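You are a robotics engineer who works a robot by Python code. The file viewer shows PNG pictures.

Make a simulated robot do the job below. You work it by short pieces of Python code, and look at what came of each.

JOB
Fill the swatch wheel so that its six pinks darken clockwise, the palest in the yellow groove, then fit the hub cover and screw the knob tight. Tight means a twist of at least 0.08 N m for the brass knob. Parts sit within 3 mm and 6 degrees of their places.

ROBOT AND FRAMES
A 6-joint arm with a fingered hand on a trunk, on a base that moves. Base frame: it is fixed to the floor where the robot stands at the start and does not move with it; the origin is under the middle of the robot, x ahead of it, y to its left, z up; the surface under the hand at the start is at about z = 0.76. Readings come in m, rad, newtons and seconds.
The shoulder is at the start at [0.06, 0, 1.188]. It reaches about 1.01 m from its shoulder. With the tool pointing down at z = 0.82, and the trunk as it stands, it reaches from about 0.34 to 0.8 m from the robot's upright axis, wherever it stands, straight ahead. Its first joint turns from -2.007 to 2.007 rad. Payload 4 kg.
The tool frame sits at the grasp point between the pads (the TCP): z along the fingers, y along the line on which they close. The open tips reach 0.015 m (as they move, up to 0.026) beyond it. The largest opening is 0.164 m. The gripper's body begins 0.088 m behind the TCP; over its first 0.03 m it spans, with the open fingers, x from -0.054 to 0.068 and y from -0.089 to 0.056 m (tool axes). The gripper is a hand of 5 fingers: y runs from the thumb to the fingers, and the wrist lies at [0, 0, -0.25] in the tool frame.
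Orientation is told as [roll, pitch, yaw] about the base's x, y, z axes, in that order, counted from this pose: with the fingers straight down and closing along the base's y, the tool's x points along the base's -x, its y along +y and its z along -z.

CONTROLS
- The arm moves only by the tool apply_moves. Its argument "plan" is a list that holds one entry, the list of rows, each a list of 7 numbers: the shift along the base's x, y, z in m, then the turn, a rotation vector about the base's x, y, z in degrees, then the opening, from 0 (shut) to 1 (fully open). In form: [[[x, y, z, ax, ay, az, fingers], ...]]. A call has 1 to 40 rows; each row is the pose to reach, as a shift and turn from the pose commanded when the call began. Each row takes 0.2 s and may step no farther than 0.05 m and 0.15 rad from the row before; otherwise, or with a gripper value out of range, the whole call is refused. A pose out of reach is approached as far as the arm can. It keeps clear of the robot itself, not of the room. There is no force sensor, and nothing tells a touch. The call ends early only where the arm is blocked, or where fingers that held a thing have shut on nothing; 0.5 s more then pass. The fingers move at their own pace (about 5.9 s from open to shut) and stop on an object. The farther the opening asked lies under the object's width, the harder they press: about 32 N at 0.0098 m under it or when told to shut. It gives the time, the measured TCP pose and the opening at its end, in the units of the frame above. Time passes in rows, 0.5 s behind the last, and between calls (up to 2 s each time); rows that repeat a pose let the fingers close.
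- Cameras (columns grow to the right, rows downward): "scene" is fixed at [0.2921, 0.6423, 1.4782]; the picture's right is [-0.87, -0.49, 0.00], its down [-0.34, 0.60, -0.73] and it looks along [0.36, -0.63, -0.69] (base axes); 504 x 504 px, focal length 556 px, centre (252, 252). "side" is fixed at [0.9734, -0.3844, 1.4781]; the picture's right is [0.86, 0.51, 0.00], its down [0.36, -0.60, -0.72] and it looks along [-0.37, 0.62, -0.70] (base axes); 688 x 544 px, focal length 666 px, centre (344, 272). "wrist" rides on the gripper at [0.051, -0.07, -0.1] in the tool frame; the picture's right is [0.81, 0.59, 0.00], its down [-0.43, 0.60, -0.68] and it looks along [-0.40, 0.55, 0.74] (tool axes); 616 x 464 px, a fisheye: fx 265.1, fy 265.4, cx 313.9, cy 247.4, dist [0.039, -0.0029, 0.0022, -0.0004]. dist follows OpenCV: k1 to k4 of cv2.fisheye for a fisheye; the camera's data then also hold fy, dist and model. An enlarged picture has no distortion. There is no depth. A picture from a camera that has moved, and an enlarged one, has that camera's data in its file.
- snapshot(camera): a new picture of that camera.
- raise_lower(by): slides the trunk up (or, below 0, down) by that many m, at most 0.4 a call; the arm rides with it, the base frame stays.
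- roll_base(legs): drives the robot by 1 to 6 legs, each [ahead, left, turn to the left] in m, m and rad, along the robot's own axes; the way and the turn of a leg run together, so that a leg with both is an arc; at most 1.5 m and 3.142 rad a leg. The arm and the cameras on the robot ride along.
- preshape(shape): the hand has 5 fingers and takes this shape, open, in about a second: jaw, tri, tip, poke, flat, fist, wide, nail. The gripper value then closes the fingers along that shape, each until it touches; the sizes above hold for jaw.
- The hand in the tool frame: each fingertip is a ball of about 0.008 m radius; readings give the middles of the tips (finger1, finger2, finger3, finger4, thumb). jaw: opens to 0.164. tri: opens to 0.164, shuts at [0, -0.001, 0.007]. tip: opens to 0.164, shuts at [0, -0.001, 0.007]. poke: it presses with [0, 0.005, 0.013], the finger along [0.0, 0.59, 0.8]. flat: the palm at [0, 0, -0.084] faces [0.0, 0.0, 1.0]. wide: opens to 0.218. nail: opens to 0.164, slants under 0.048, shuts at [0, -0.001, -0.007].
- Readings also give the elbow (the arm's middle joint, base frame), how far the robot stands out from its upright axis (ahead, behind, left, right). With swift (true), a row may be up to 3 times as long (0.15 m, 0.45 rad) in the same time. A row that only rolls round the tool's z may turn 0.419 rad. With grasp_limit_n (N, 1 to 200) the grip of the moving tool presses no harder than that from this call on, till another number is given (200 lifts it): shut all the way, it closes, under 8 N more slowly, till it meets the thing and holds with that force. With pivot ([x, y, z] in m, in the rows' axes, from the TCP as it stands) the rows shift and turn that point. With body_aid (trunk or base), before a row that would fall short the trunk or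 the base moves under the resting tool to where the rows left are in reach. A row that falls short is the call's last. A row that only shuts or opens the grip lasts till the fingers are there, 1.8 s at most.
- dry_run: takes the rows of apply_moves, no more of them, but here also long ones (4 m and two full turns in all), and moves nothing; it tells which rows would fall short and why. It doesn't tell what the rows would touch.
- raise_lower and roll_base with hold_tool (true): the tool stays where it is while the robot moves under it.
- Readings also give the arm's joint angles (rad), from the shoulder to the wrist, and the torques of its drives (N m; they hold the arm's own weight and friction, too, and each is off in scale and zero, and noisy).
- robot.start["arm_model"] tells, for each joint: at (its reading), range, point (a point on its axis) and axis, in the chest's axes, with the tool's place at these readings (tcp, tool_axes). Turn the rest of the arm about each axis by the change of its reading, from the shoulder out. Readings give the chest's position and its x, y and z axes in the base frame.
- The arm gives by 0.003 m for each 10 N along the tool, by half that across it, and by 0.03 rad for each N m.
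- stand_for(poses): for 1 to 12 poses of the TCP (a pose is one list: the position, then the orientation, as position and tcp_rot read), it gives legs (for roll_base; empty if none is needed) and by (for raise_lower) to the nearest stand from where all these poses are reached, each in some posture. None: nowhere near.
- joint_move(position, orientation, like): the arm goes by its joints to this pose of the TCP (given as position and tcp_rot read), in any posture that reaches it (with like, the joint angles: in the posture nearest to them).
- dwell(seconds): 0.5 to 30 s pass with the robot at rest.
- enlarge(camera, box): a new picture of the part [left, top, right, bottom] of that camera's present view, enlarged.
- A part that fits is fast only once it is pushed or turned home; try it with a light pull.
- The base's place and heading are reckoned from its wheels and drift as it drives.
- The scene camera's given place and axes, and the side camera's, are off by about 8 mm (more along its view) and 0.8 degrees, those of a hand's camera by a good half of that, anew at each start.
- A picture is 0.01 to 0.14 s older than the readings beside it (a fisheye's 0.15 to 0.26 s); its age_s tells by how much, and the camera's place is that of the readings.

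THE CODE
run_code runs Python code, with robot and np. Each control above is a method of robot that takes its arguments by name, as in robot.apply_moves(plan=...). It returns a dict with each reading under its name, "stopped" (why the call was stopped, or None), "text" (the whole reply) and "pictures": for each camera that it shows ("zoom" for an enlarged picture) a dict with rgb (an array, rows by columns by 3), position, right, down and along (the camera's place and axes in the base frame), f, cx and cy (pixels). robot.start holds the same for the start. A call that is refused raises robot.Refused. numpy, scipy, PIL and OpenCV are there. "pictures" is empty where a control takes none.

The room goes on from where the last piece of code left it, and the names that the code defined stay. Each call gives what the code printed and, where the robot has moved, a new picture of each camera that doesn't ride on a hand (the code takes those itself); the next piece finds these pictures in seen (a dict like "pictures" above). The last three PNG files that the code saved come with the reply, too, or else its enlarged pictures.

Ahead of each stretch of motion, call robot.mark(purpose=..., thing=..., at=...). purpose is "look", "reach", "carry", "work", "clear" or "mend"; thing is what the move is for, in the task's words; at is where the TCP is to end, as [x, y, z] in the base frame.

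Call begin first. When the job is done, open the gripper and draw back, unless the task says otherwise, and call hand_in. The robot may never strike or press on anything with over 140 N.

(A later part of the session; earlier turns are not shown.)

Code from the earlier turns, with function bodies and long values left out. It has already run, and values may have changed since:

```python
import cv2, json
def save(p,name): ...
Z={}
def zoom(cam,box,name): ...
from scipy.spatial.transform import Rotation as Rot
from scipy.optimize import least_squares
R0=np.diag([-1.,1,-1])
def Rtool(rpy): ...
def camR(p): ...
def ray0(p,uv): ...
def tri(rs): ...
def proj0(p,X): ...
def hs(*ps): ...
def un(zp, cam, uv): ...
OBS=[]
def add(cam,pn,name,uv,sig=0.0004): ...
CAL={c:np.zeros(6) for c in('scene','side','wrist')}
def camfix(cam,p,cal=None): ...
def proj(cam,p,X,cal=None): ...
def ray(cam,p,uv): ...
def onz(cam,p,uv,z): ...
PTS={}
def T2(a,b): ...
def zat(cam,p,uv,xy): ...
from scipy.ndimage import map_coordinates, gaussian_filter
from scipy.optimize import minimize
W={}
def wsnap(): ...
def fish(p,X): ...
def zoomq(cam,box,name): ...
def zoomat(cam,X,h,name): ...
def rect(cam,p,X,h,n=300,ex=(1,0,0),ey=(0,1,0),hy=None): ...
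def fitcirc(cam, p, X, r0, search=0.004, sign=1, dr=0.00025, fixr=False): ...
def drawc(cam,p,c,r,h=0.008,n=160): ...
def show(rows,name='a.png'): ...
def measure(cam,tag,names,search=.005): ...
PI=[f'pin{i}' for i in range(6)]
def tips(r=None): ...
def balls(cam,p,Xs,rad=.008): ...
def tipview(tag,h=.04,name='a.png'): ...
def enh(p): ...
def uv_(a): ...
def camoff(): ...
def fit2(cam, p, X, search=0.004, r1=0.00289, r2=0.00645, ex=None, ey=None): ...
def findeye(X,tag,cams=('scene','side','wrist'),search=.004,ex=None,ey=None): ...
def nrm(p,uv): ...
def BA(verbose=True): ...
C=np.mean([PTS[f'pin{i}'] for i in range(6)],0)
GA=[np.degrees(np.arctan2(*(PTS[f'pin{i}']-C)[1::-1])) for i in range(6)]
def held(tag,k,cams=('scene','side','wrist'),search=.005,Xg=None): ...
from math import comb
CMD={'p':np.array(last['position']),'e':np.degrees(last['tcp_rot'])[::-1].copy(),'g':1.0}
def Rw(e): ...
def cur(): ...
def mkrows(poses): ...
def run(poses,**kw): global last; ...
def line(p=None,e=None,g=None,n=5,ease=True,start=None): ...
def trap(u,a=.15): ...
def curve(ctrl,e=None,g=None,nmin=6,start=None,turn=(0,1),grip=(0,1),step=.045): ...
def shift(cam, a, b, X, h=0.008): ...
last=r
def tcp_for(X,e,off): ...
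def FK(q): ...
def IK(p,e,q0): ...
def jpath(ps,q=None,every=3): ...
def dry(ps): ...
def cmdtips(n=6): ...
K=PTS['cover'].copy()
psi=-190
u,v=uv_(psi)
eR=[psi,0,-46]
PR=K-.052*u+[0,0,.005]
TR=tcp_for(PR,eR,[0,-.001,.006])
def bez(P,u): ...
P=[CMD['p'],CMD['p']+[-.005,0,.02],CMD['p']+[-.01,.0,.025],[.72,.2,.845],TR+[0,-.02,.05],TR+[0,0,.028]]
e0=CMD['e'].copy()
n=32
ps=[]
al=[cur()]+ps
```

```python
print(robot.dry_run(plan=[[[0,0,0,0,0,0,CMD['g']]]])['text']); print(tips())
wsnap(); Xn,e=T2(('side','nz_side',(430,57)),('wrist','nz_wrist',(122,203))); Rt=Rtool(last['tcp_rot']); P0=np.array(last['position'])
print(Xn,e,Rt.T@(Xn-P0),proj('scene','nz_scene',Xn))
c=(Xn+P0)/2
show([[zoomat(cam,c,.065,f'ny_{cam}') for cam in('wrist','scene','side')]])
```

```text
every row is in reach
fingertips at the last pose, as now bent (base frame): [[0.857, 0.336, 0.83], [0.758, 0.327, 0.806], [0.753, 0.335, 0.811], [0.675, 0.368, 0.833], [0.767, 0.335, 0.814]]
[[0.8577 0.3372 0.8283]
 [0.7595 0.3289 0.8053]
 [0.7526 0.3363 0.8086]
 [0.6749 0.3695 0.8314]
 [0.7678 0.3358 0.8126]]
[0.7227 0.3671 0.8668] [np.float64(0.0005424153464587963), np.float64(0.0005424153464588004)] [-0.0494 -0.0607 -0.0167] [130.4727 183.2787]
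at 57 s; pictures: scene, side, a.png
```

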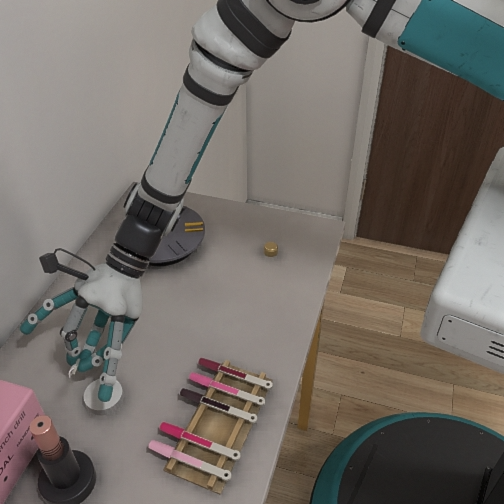

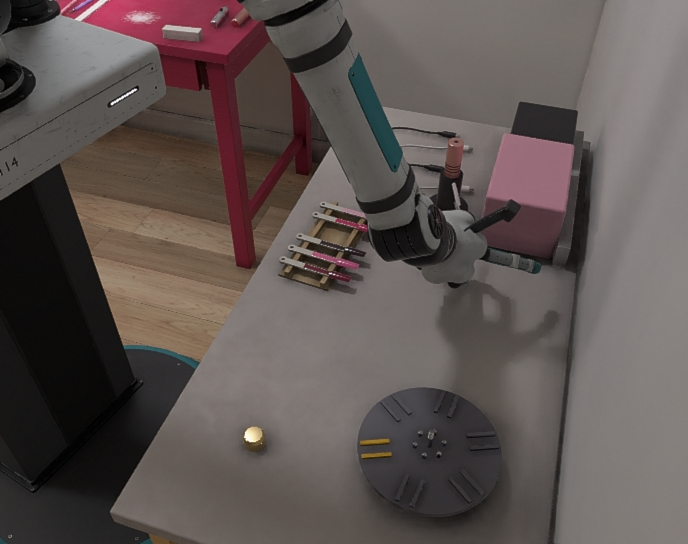

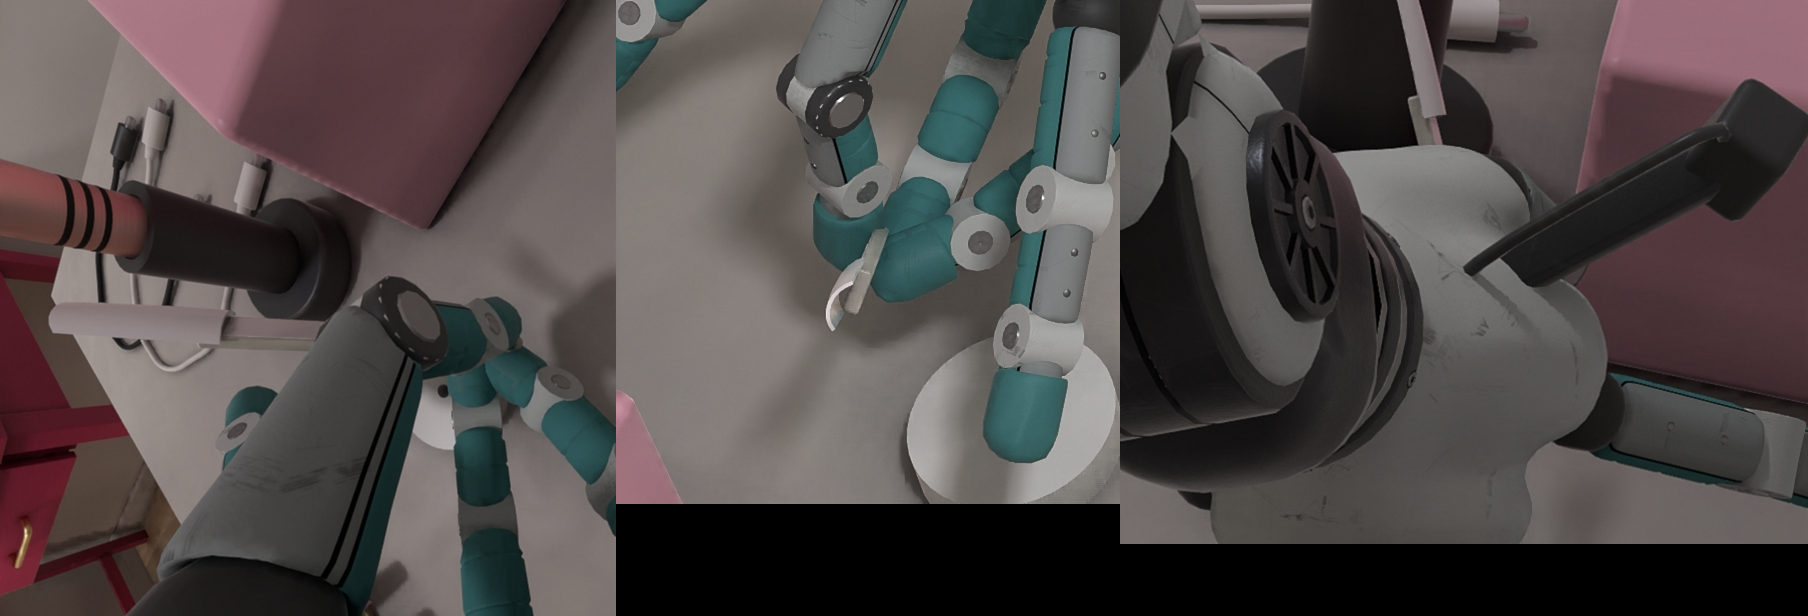

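```python
Xs,e=T2(('side','ny_side',(297,98)),('scene','ny_scene',(243,291))); print(Xs,e,'wrist px',proj('wrist','ny_wrist',Xs))
pin_t=np.array([-.002,-.001,.004])
d_t=Rt.T@(Xs-P0)-pin_t; print(np.linalg.norm(d_t)); d_t/=np.linalg.norm(d_t)
o_,Rc=camfix('scene',Z['ny_scene']); w_t=Rt.T@(Rc[0]*(-14)+Rc[1]*45); rv=Rt.T@(Xs-o_); w_t-=rv*(w_t@d_t)/(rv@d_t); w_t/=np.linalg.norm(w_t); n_t=np.cross(w_t,d_t)
print(d_t,w_t,n_t)
def handpose(th,ph,az):
    th,ph=np.radians([th,ph]); g=np.cos(ph)*(np.cos(th)*w_t-np.sin(th)*n_t)-np.sin(ph)*d_t
    h=d_t-g*(d_t@g); h/=np.linalg.norm(h); u,v=uv_(az)
    R=np.column_stack([u,[0,0,-1],np.cross(u,[0,0,-1])])@np.column_stack([h,g,np.cross(h,g)]).T
    return R
pts={'idle4':[-.0968,-.031,.0036],'idle4open':[-.112,-.036,-.01],'idle4mid':[-.085,-.027,-.03],'idle1':[.112,-.036,-.01],'f3':[-.0144,-.0014,.0053],'f3open':[-.0082,.0113,.006],'f3dist':[-.02,.022,-.012],'f3knuck':[-.027,.037,-.035],'f2open':[.0082,.0113,.006],'cam':[.055,-.079,-.12]}
az=162; PP=K-.054*uv_(az+7)[0]; PP[2]=.7612+.0215
for th,ph in[(48,28),(52,30),(55,30)]:
    R=handpose(th,ph,az); print(th,ph,Rot.from_matrix(R@R0).as_euler('ZYX',degrees=True))
    for k,p in pts.items(): X=PP+R@(np.array(p)-pin_t); print('  ',k,X,'h',round(X[2]-.7612,4),'dK',round(np.linalg.norm((X-K)[:2]),4))
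```

```text
[0.7179 0.3705 0.8675] [np.float64(6.938248020803644e-05), np.float64(6.938248020804787e-05)] wrist px [209.6691 326.4134]
0.0836351829936496
[-0.6297 -0.7418 -0.2307] [-0.2696 -0.0698  0.9604] [ 0.7285 -0.667   0.156 ]
48 28 [179.7904  19.9776 -52.403 ]
   idle4 [0.6721 0.3499 0.7729] h 0.0117 dK 0.045
   idle4open [0.6536 0.3422 0.7792] h 0.018 dK 0.0627
   idle4mid [0.6771 0.3208 0.7932] h 0.032 dK 0.0445
   idle1 [0.8641 0.3414 0.8557] h 0.0945 dK 0.1478
   f3 [0.7578 0.3328 0.778 ] h 0.0168 dK 0.0425
   f3open [0.7672 0.3256 0.7703] h 0.0091 dK 0.0534
   f3dist [0.7552 0.3049 0.7686] h 0.0074 dK 0.0536
   f3knuck [0.7478 0.2775 0.7682] h 0.007 dK 0.0716
   f2open [0.7826 0.3256 0.7759] h 0.0147 dK 0.0683
   cam [0.7757 0.2808 0.9314] h 0.1702 dK 0.0852
52 30 [176.4627  19.0284 -56.5575]
   idle4 [0.6726 0.3537 0.7757] h 0.0145 dK 0.0453
   idle4open [0.654  0.3463 0.7817] h 0.0205 dK 0.0625
   idle4mid [0.677  0.3232 0.7939] h 0.0327 dK 0.0435
   idle1 [0.8653 0.3332 0.8548] h 0.0936 dK 0.1493
   f3 [0.7578 0.3335 0.7783] h 0.0171 dK 0.0423
   f3open [0.7668 0.3266 0.7699] h 0.0087 dK 0.0528
   f3dist [0.7541 0.3064 0.767 ] h 0.0058 dK 0.0518
   f3knuck [0.7457 0.2794 0.7649] h 0.0037 dK 0.069
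   f2open [0.7823 0.3256 0.7753] h 0.0141 dK 0.068
   cam [0.7759 0.2705 0.9274] h 0.1662 dK 0.093
55 30 [174.0754  19.6248 -59.2372]
   idle4 [0.6733 0.3566 0.7753] h 0.0141 dK 0.0454
   idle4open [0.6544 0.3494 0.7808] h 0.0196 dK 0.0623
   idle4mid [0.6766 0.3251 0.7922] h 0.031 dK 0.043
   idle1 [0.8643 0.3276 0.8561] h 0.0949 dK 0.1487
   f3 [0.7579 0.334  0.7782] h 0.017 dK 0.0424
   f3open [0.7669 0.3272 0.7697] h 0.0085 dK 0.0527
   f3dist [0.7537 0.3075 0.7657] h 0.0045 dK 0.0508
   f3knuck [0.7446 0.2808 0.7623] h 0.0011 dK 0.0673
   f2open [0.7822 0.3256 0.7752] h 0.014 dK 0.0679
   cam [0.7722 0.2642 0.9247] h 0.1635 dK 0.0957
at 57 s; pictures: none, as the robot has not moved
```

```python
R=handpose(47,27,az); eN=Rot.from_matrix(R@R0).as_euler('ZYX',degrees=True); eN[0]=(eN[0]+360)%360-360
PP[2]=.7612+.0245; tg=PP-R@pin_t-np.array([-.0005,.0008,0]); print(eN,tg)
ps=line(tg,eN,n=6); ps+=[(tg,eN,.012/.164)]; dry(ps); r=run(ps)
wsnap(); show([[zoomat(cam,K+[0,0,.005],.075,f'nz_{cam}') for cam in('wrist','scene','side')]])
```

```text
[-179.3201   20.6498  -51.171 ] [0.7711 0.327  0.788 ]
7 every row is in reach
t 59.3 pos [0.7699, 0.3278, 0.7887] err mm [-1.2  0.8  0.7] ypr [-179.28   20.63  -51.62] open 0.0118 
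 tips [[0.0948, -0.0302, 0.0026], [-0.0001, 0.0109, 0.0042], [-0.014, 0.0052, 0.0071], [-0.1014, -0.0338, -0.0016], [0.0004, -0.0119, 0.0055]]
at 60 s; pictures: scene, side, a.png
```

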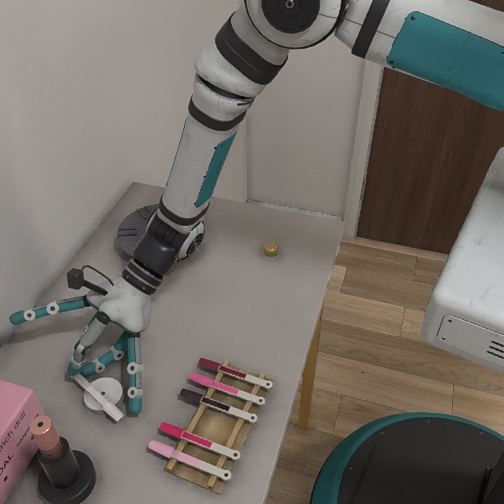

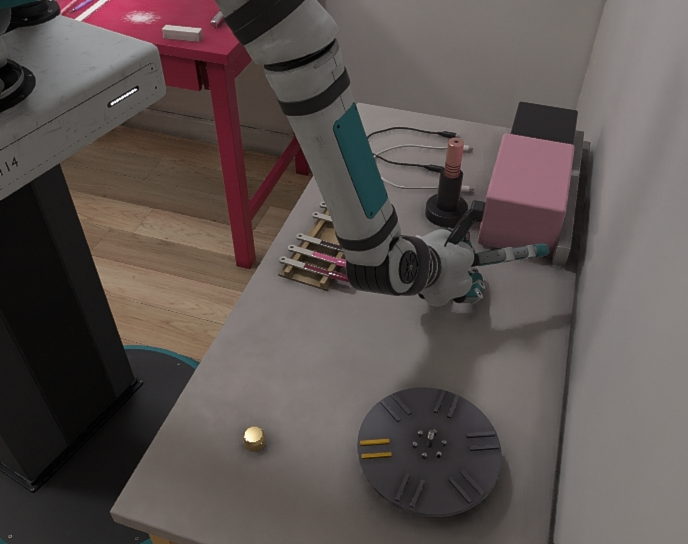

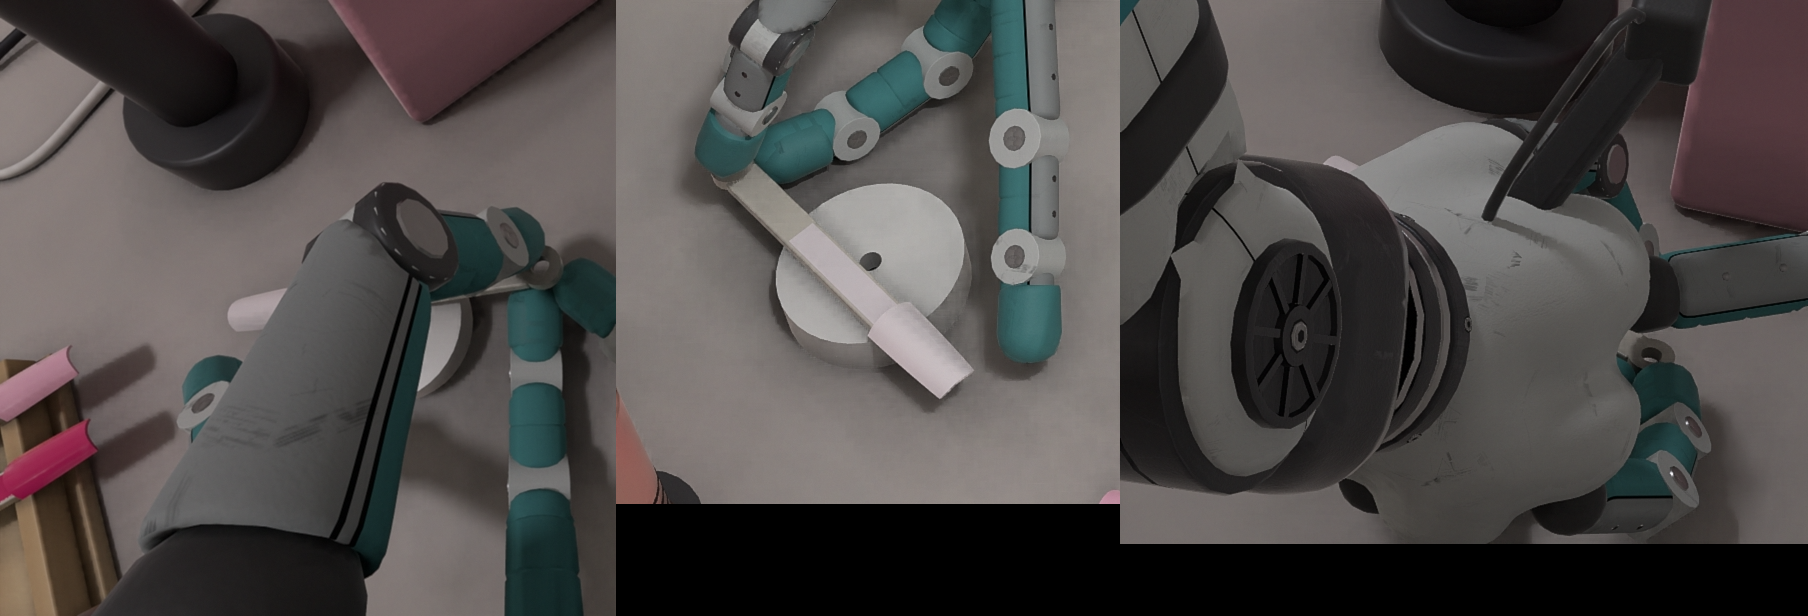

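```python
zs=K[2]+.0045
Xe,e=T2(('side','nz_side',(532,353)),('wrist','nz_wrist',(542,266))); print(Xe,e,onz('side','nz_side',(532,353),zs))
a=zoom('scene',[66,362,130,426],'sc_on'); b=zoom('scene',[25,425,104,504],'sc_drill')
for uv in[(425,208),(468,212),(446,225)]: print(onz('side','si0',uv,.7612+.02))
print('foot',onz('side','nz_side',(385,114),.7612), onz('wrist','nz_wrist',(230,190),.7612))
X=onz('side','nz_side',(385,114),.7612); print(zat('side','nz_side',(391,70),X))
show([[a,enh(b)]])
```

```text
[0.7734 0.3333 0.784 ] [np.float64(0.002336583478243631), np.float64(0.002336583478243811)] [0.7744 0.3385 0.78  ]
[0.6444 0.4361 0.7812]
[0.7108 0.4636 0.7812]
[0.6932 0.4137 0.7812]
foot [0.6907 0.4322 0.7612] [0.6593 0.4266 0.7612]
[0.6905 0.4322 0.7784]
at 60 s; pictures: sc_on.png, sc_drill.png, a.png
```

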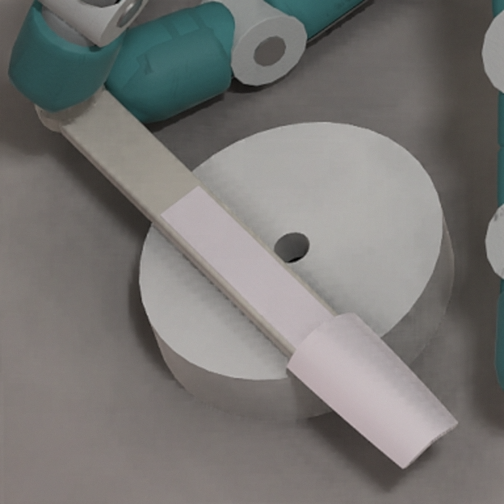

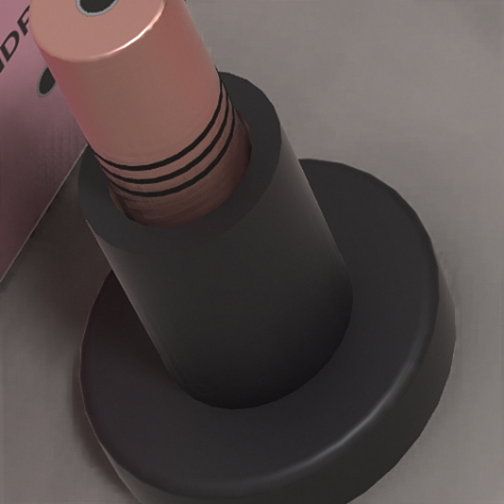

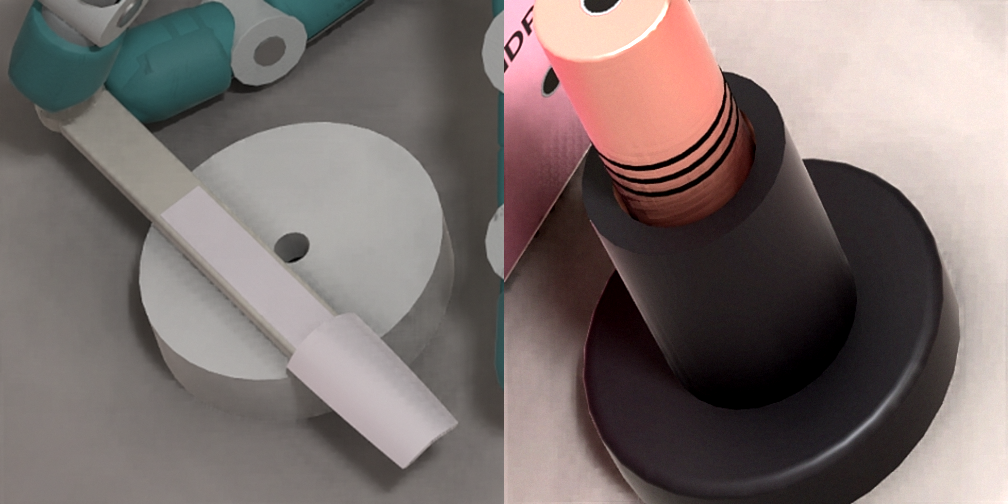

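```python
A_=onz('scene','sc_on',(181,202),zs); B_=onz('scene','sc_on',(431,446),zs-.002); d=B_-A_; SA=np.degrees(np.arctan2(d[1],d[0]))-360; print(A_,SA)
u,v=uv_(SA); hov=A_-.021*u+[0,0,.035]
p0=CMD['p'].copy()
ps=line(p0+[0,-.016,.001],n=4,g=.016/.164); ps=[(p,e,CMD['g'] if i<3 else .016/.164) for i,(p,e,g) in enumerate(ps)]
ps+=curve([p0+[0,-.025,.02],hov+[0,-.01,.005],hov],e=[SA,0,0],start=ps[-1],nmin=10)
dry(ps); r=run(ps)
wsnap(); Xg=A_-.036*u
o,ims=findeye(Xg,'d3',('scene','side','wrist'),.008)
show([ims,[zoomat(cam,K+[0.02,0,.005],.075,f'nz_{cam}') for cam in('wrist','scene','side')]])
```

```text
[0.7384 0.3463 0.78  ] -192.2685959564719
14 every row is in reach
t 63.2 pos [0.7583, 0.3424, 0.8146] err mm [-0.6  0.5 -0.4] ypr [167.48   0.    -0.46] open 0.0166 
 tips [[0.1123, -0.0356, -0.0108], [0.0097, 0.0126, 0.0062], [-0.009, 0.013, 0.0052], [-0.1131, -0.0371, -0.0111], [-0.0007, -0.0156, 0.0059]]
scene [-3.97  3.03  0.  ] scale 1.005 score 1.1
side [ 0.98 -0.87  0.  ] scale 1.002 score 5.8
wrist [-1.62  0.77  0.  ] scale 1.002 score 6.4
at 63 s; pictures: scene, side, a.png
```

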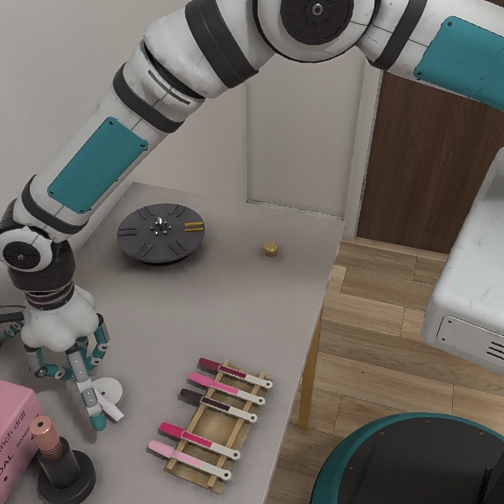

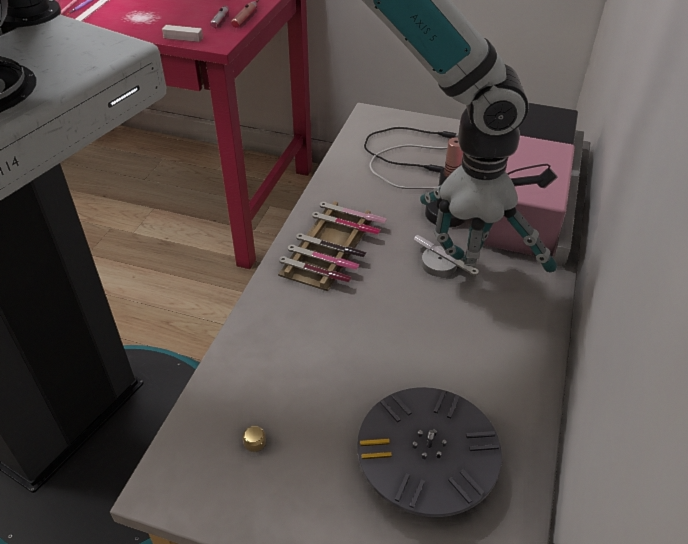

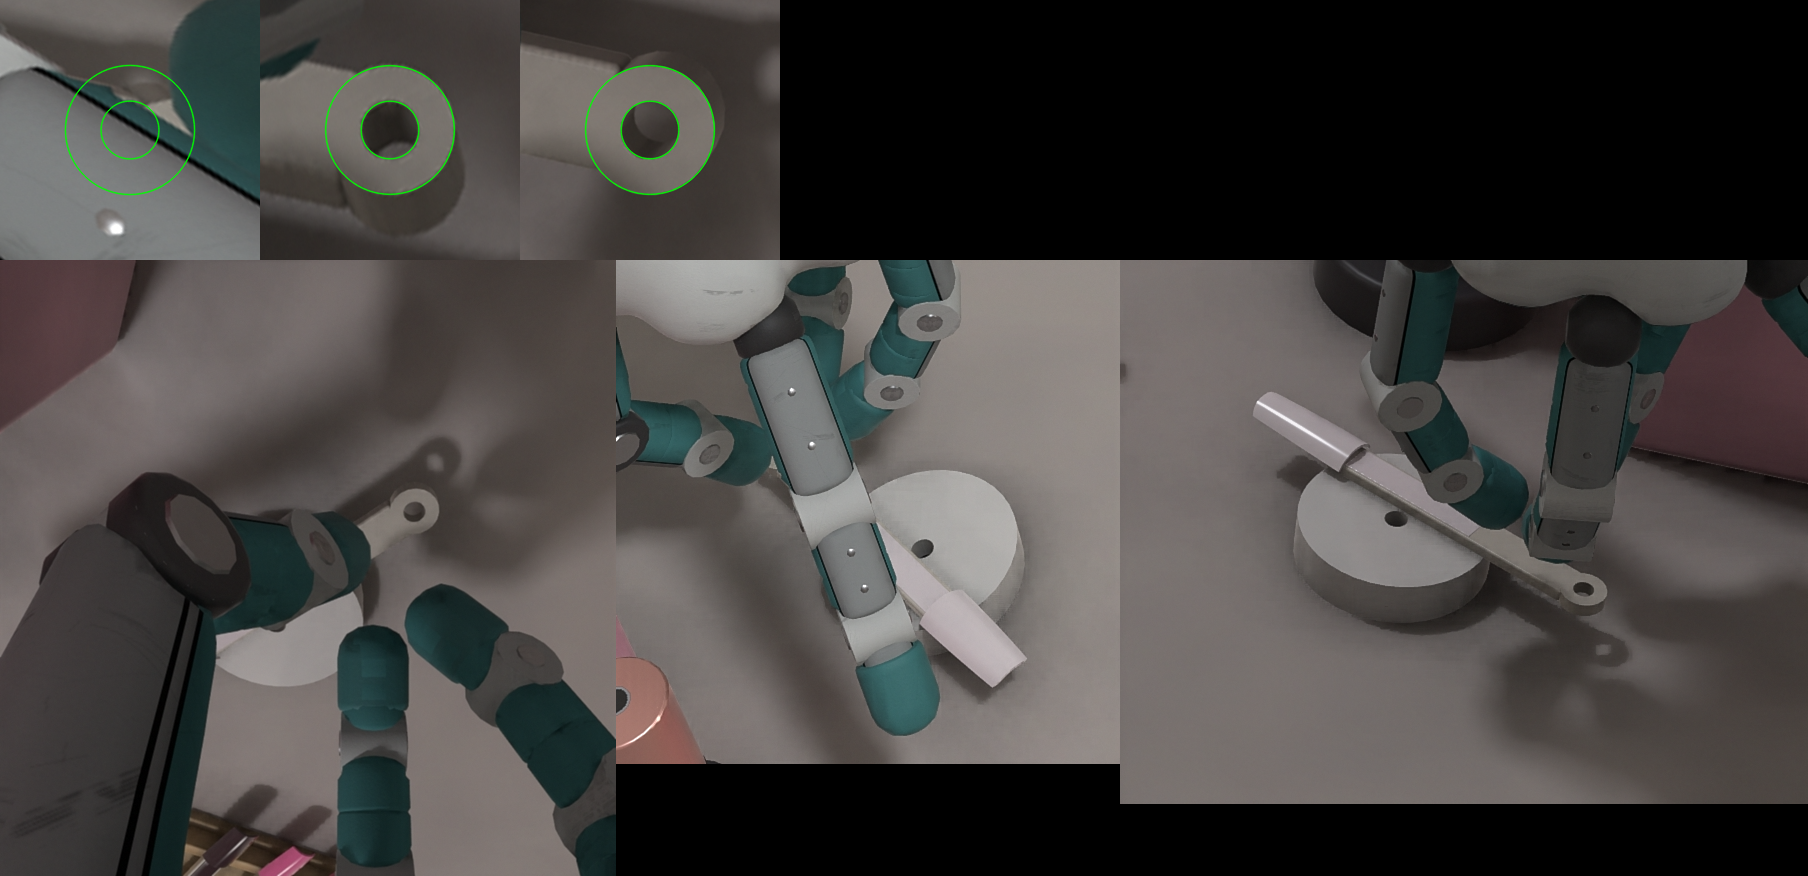

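```python
E3=o['side_c'].copy(); SA3=SA
PIN0={k:PTS[k].copy() for k in PI+['post']}; C0=C.copy(); GA0=np.mean([(GA[i]+60*i+180)%360-180 for i in range(6)])
def wheel(tag,use=range(6),verbose=True):
    # rigid fit of the wheel's motion from the rail ends and the post against the start pictures
    global C,GA
    zoomq('side',[350,375,510,535],f'{tag}_si'); zoomq('scene',[110,185,210,285],f'{tag}_sc'); obs=[]
    feats=[PIN0['post']-[0,0,.003]]
    for i in use:
        u,v=uv_(GA0-60*i)
        for sg in(-1,1):
            for rr in(.047,.078): X=C0+rr*u+sg*.0105*v; X[2]=.80; feats.append(X)
    for X in feats:
        for cam,a,b in(('side','si_wheel',f'{tag}_si'),('scene','sc_wheel',f'{tag}_sc')):
            s,q=shift(cam,a,b,X,.005)
            if q>.85: obs.append((X,camfix(cam,Z[a])[1][:2],s/1000))
    f=lambda x:np.concatenate([Rc@(np.array([x[0],x[1],0])+x[2]*np.cross([0,0,1],X-C0))-s for X,Rc,s in obs])
    s=least_squares(f,np.zeros(3),loss='soft_l1',f_scale=.0001); x=s.x
    print('wheel moved mm',(x[:2]*1000).round(2),'deg',np.degrees(x[2]).round(2),'n',len(obs),'res',np.median(np.abs(s.fun)).round(5))
    for k in PIN0: PTS[k]=PIN0[k]+[x[0],x[1],0]+x[2]*np.cross([0,0,1],PIN0[k]-C0)
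    C=C0+[x[0],x[1],0]; GA=[GA0-60*i+np.degrees(x[2]) for i in range(6)]
wheel('wh1')
RA=7.3; U,V=uv_(RA)
def graspose(i,s,flip,beta,depth=.0025):
    e=np.array([RA-180,-beta,0.] if flip else [RA,beta,0.])
    X=PTS[f'eye{i}']+s*U-[0,0,depth]
    return tcp_for(X,e,[0,-.0012,.006]),e
TG,eG=graspose(5,.049,True,4)
robot.mark(purpose='reach',thing='light pink swatch',at=TG.tolist())
ps=curve([CMD['p']+[-.04,-.03,.015],TG+[0.03,-.02,.05],TG+[0,0,.02]],e=eG,nmin=9); dry(ps); r=run(ps)
wsnap(); tipview('tv16',.04)
```

```text
wheel moved mm [-0.25  0.09] deg -0.05 n 50 res 4e-05
9 every row is in reach
t 65.6 pos [0.5379, 0.3624, 0.8045] err mm [-2.6 -1.2  1.1] ypr [-172.69   -4.07   -0.06] open 0.0166 
 tips [[0.1123, -0.0356, -0.0108], [0.0097, 0.0126, 0.0062], [-0.009, 0.013, 0.0052], [-0.1131, -0.0371, -0.0111], [-0.0007, -0.0156, 0.0059]]
at 66 s; pictures: scene, side, a.png
```

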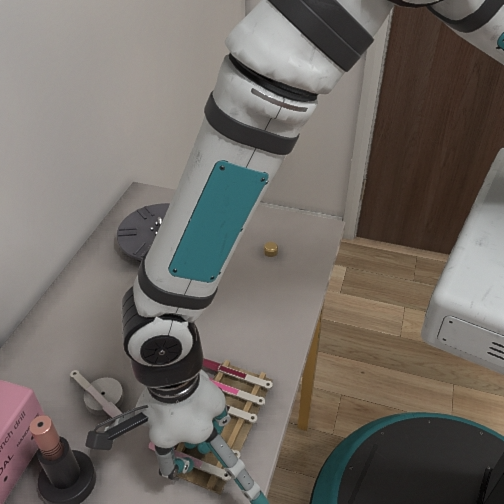

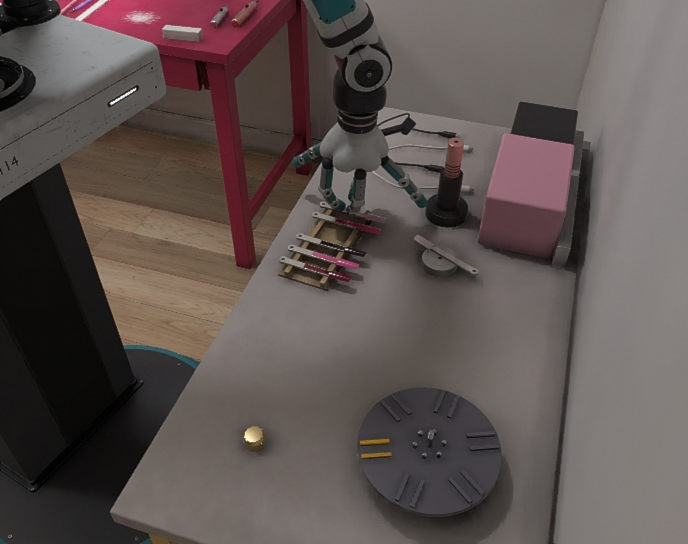

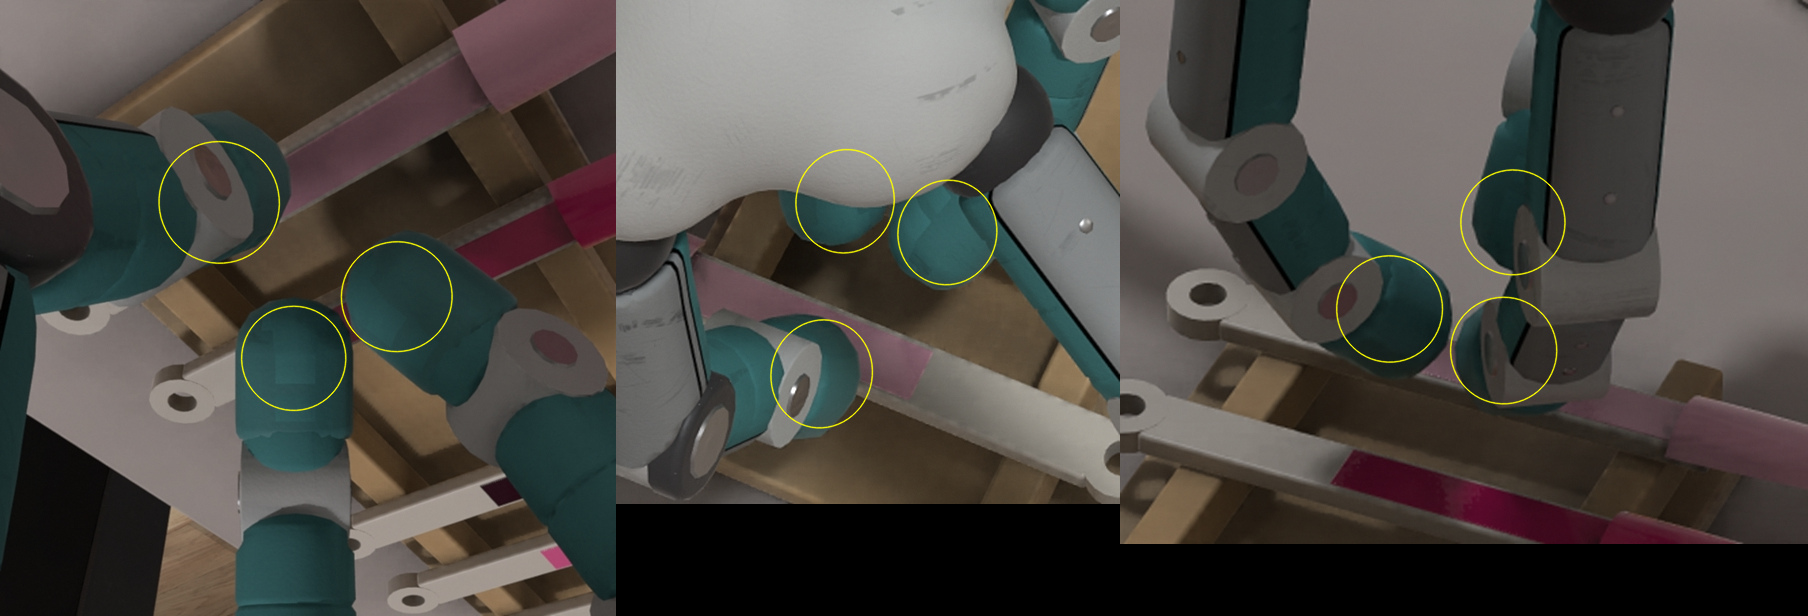

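```python
CAMOFF=np.array([.0508,-.0701,-.1]); CAMROT=np.array([[0.8094,0.5873,0.],[-0.4318,0.5952,-0.6777],[-0.398,0.5485,0.7353]])
Rt=Rtool(last['tcp_rot']); print(camR(W['p'])@Rt, Rt.T@(W['p']['position']-np.array(last['position'])))
def pnp(obs):
    # obs: (picture, uv, X). Gives the TCP in the fixed cameras' frame.
    p0=Z[obs[0][0]]; o0,Rc0=camfix('wrist',p0)
    def f(x):
        Rc=Rot.from_rotvec(x[3:]).as_matrix()@Rc0; r=[]
        for pn,uv,X in obs:
            c=Rc@(X-o0-x[:3]); r+=list((c[:2]/c[2]-nrm(Z[pn],uv))*c[2]/.00012)
        return np.r_[r,x[3:]/.003,x[:3]/.004]
    s=least_squares(f,np.zeros(6),x_scale=1e-3,loss='soft_l1'); x=s.x
    Rn=Rot.from_rotvec(CAL['wrist'][3:]).as_matrix().T@Rot.from_rotvec(x[3:]).as_matrix()@Rc0
    on=o0+x[:3]-Rn.T@CAL['wrist'][:3]; Rt=Rn.T@CAMROT; tcp=on-Rt@CAMOFF
    print('pnp res',np.abs(s.fun[:-6]).max().round(1),'tcp-cmd mm',((tcp-CMD['p'])*1000).round(2),'ypr',Rot.from_matrix(Rt@R0).as_euler('ZYX',degrees=True).round(2))
    return tcp,Rt,o0+x[:3],Rot.from_rotvec(x[3:]).as_matrix()@Rc0
def locate(tag,names):
    m,ims=measure('wrist',tag,names,.004); show([ims],'b.png')
    return pnp([(v[1],v[3],PTS[k]) for k,v in m.items()])
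L=locate('w16',['eye1','eye2','eye4'])
for v in('w2','w3','w5'): print(v,pnp([(o_[1],o_[3],PTS[o_[2]]) for o_ in OBS if o_[1].startswith(v+'_eye')])[0])
```

```text
[[ 0.807   0.5906 -0.0007]
 [-0.4351  0.5938 -0.6769]
 [-0.3993  0.5465  0.7361]] [ 0.0522 -0.0708 -0.0988]
w16 eye1 [-1.15  0.14] 2.9 8.9
w16 eye2 [-0.8  -0.02] 2.67 4.2
w16 eye4 [-1.09  0.11] 2.9 8.5
pnp res 2.4 tcp-cmd mm [-0.65 -0.29 -0.39] ypr [-172.9    -3.99   -0.05]
pnp res 0.3 tcp-cmd mm [ -0.8  -59.55  21.14] ypr [ 7.47  0.11 -0.19]
w2 [0.5397 0.3041 0.8246]
pnp res 0.4 tcp-cmd mm [  4.7  -57.93 -16.63] ypr [ 7.46  0.18 -0.14]
w3 [0.5452 0.3057 0.7868]
pnp res 0.1 tcp-cmd mm [  5.26 -58.31  30.51] ypr [ 7.49  0.19 -0.12]
w5 [0.5458 0.3053 0.8339]
at 66 s; pictures: b.png
```

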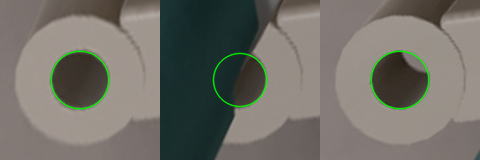

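```python
def fitpose(views,X,Rs,free_z=True):
    # eye pose (place, roll, pitch) from ring and hole edges in one or more pictures
    th=np.linspace(0,2*np.pi,90,endpoint=False); dr=.00015; r1,r2=.00289,.00645
    G=[gaussian_filter(Z[pn]['rgb'].astype(float).mean(2),.7) for cam,pn,c in views]; m=np.abs(((th+np.pi)%(2*np.pi))-np.pi)>.9
    def sc(q):
        R=Rs*Rot.from_euler('XY',q[:2]*100); D=np.outer(np.cos(th),R.apply([1.,0,0]))+np.outer(np.sin(th),R.apply([0,1.,0])); tot=0
        for k,((cam,pn,c),g) in enumerate(zip(views,G)):
            a=q[2+3*k:5+3*k]; RR=np.array([r1+dr,r1-dr,r2-dr,r2+dr])[:,None,None]*D[None]*(1+a[2]*100)
            uv=proj(cam,pn,c+[a[0],a[1],0]+RR)-.5; v=map_coordinates(g,[uv[...,1],uv[...,0]],order=1,mode='nearest'); d=np.abs(np.concatenate([v[0]-v[1],(v[2]-v[3])[m]]))
            tot+=np.mean(np.sqrt(d))
        return -tot
    q0=np.zeros(2+3*len(views)); s=minimize(sc,q0,method='Nelder-Mead',options=dict(initial_simplex=np.vstack([q0,np.eye(len(q0))*.00012]),xatol=1e-6,fatol=1e-5,maxfev=4000,adaptive=True))
    return np.degrees(s.x[:2]*100).round(1),(1+s.x[4::3]*100).round(3)
Xh=np.array([.4984,.2983,.83])
vs=[(cam,f'h1_{cam}',fit2(cam,f'h1_{cam}',Xh,.003)[0]) for cam in('scene','side','wrist')]
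print('held #1 roll,pitch',fitpose(vs,Xh,Rw([7.3,0,0])))
vs=[(cam,pn,fit2(cam,pn,PTS['eye3'],.002)[0]) for cam,pn in(('scene','sc1_eye3'),('side','si1_eye3'),('wrist','w3_eye3'))]
print('on rack',fitpose(vs,Xh,Rw([7.3,0,0])))
print(nrm(Z['w3_eye3'],[o_[3] for o_ in OBS if o_[1]=='w3_eye3'][0]))
def crop(pn,box,k=2):
    p=Z[pn]; uv=np.array([[box[0],box[1]],[box[2],box[3]]])*p['f']+[p['cx'],p['cy']]
    gx,gy=np.meshgrid(np.linspace(uv[0,0],uv[1,0],600),np.linspace(uv[0,1],uv[1,1],600))
    return enh({'rgb':cv2.remap(np.ascontiguousarray(p['rgb']).astype(np.uint8),gx.astype(np.float32),gy.astype(np.float32),cv2.INTER_CUBIC)})
bx=[-.13,-.2,.23,.16]
show([[crop('tv3_wrist',bx),crop('tv4_wrist',bx),crop('h1s_wrist',bx)]])
```

```text
held #1 roll,pitch (array([-0.1, -0.2]), array([1.007, 1.   , 1.019]))
on rack (array([ 0.1, -0.1]), array([1.006, 1.003, 0.985]))
[ 0.3676 -0.3022]
at 66 s; pictures: a.png
```

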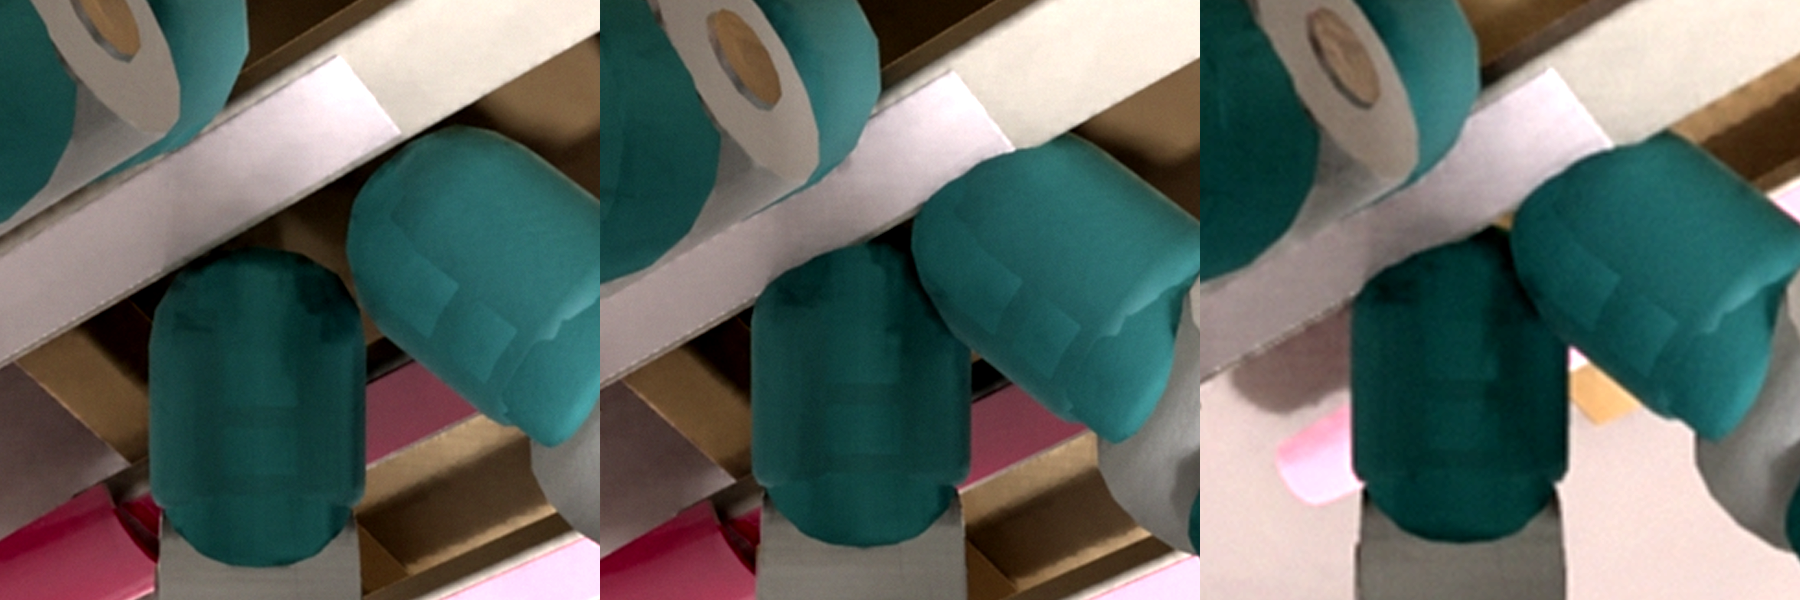

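```python
OFF=np.array([-.0006,-.0004,-.0004])
tg=TG-OFF
r=run(line(tg,n=5)); wsnap(); L=locate('w17',['eye0','eye1','eye2']); print('to go mm',((TG-L[0])*1000).round(2)); tipview('tv17',.04)
```

```text
t 66.8 pos [0.5406, 0.3646, 0.7838] err mm [-0.5  0.6 -0. ] ypr [-172.8    -4.07   -0.06] open 0.0166 
 tips [[0.1123, -0.0356, -0.0108], [0.0097, 0.0126, 0.0062], [-0.009, 0.013, 0.0052], [-0.1131, -0.0371, -0.0111], [-0.0007, -0.0156, 0.0059]]
w17 eye0 [-1.65  1.08] 2.86 8.0
w17 eye1 [-1.71  0.8 ] 2.87 8.6
w17 eye2 [0.2  3.03] 2.29 2.4
pnp res 8.3 tcp-cmd mm [-0.63  0.18  1.83] ypr [-172.49   -4.18   -0.47]
to go mm [ 0.03 -0.58 -2.23]
at 67 s; pictures: scene, side, b.png, a.png
```

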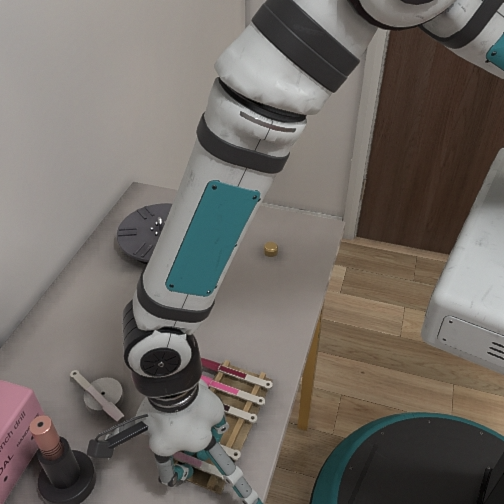

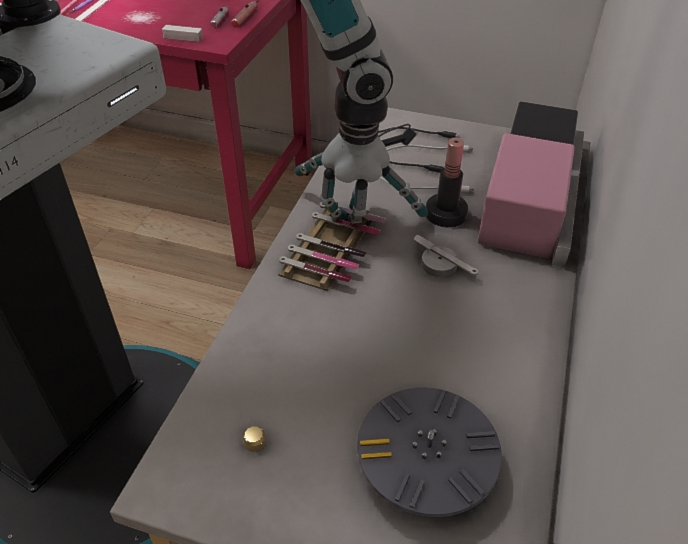

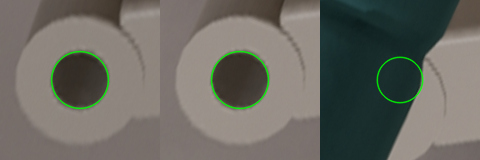

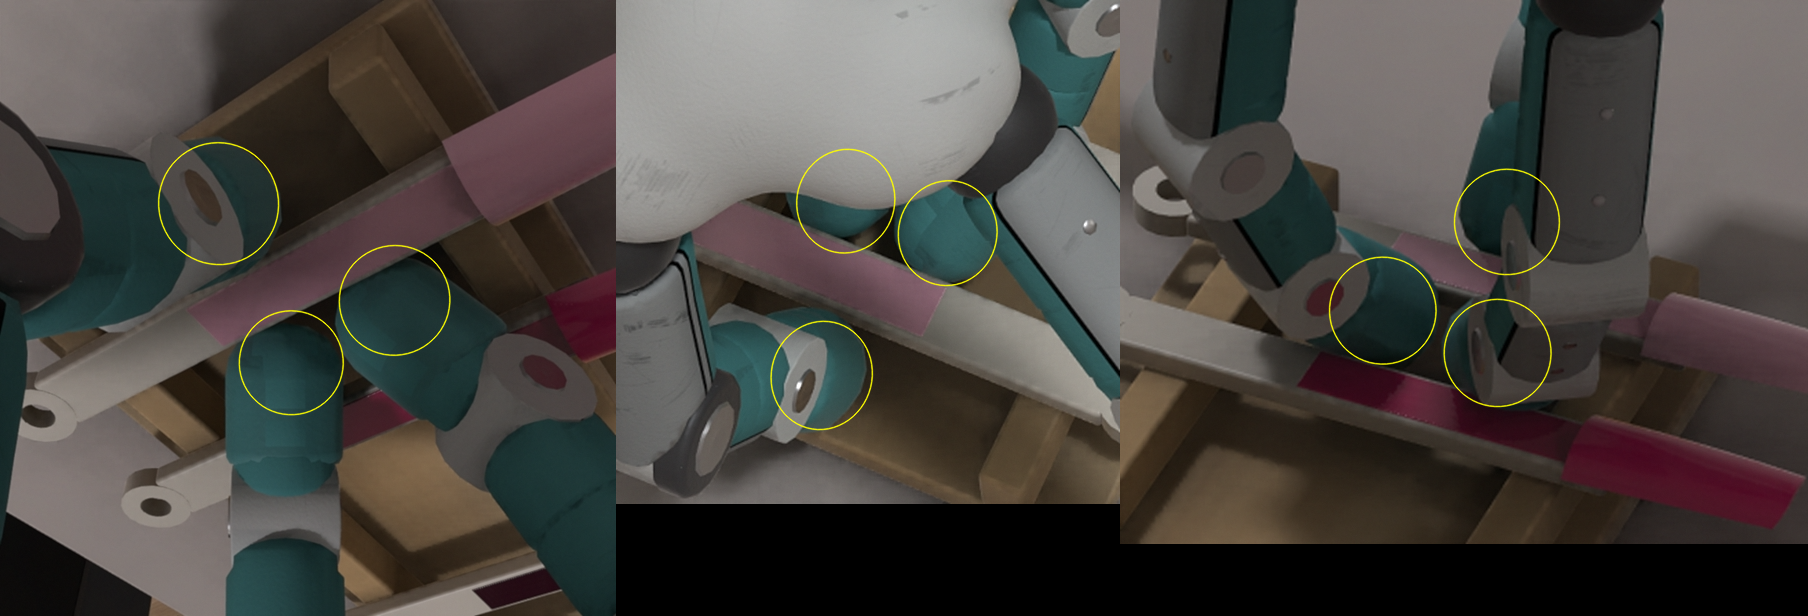

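```python
wsnap(); L=locate('w18',['eye0','eye1','eye4','eye5']); print('to go mm',((TG-L[0])*1000).round(2)); tipview('tv18',.04)
for cam,uv in(('side',(122,172)),('scene',(474,227))): print(shift(cam,f'tv17_{cam}',f'tv18_{cam}',onz(cam,f'tv17_{cam}',uv,.8)))
```

```text
w18 eye0 [-1.64  1.08] 2.86 8.5
w18 eye1 [-1.71  0.8 ] 2.87 9.0
w18 eye4 [-1.83 -0.02] 2.87 9.4
w18 eye5 [-1.87 -0.27] 2.85 7.7
pnp res 0.2 tcp-cmd mm [0.87 0.82 1.47] ypr [-172.96   -4.01   -0.13]
to go mm [-1.47 -1.22 -1.87]
(array([ 0.0503, -0.0503]), 1.0)
(array([-0.0503, -0.0503]), 1.0)
at 67 s; pictures: b.png, a.png
```

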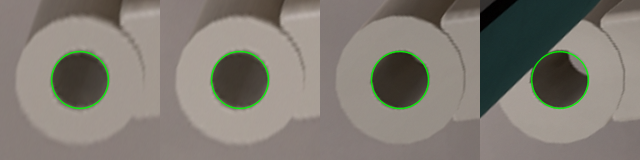

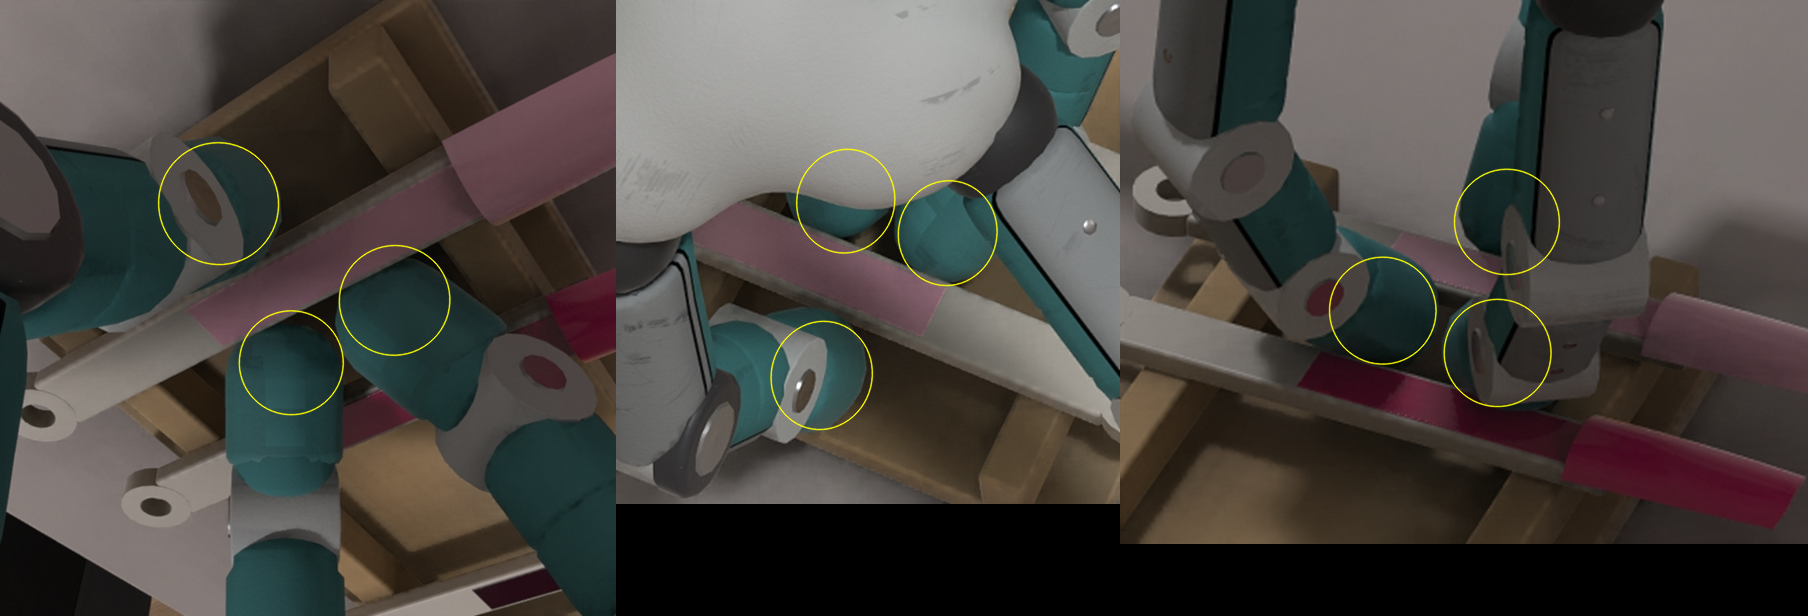

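```python
last=robot.dwell(seconds=0.5); print(last['time_s'],last['position'])
wsnap(); L=locate('w19',['eye0','eye1','eye4','eye5']); print('to go mm',((TG-L[0])*1000).round(2)); tipview('tv19',.04)
for cam,uv in(('side',(122,172)),('scene',(474,227))): print(shift(cam,f'tv17_{cam}',f'tv19_{cam}',onz(cam,f'tv17_{cam}',uv,.8)))
```

```text
67.3 [0.5405, 0.3646, 0.7839]
w19 eye0 [-2.76 -2.4 ] 2.91 8.3
w19 eye1 [-2.9  -2.19] 2.92 8.7
w19 eye4 [-3.13 -2.52] 2.93 9.3
w19 eye5 [-3.35 -1.61] 2.66 6.0
pnp res 3.1 tcp-cmd mm [ 0.82  0.97 -0.07] ypr [-172.9    -4.     -0.06]
to go mm [-1.42 -1.37 -0.33]
(array([-0.1509,  0.6541]), 0.97)
(array([ 0.0503, -0.0503]), 0.99)
at 67 s; pictures: scene, side, b.png, a.png
```

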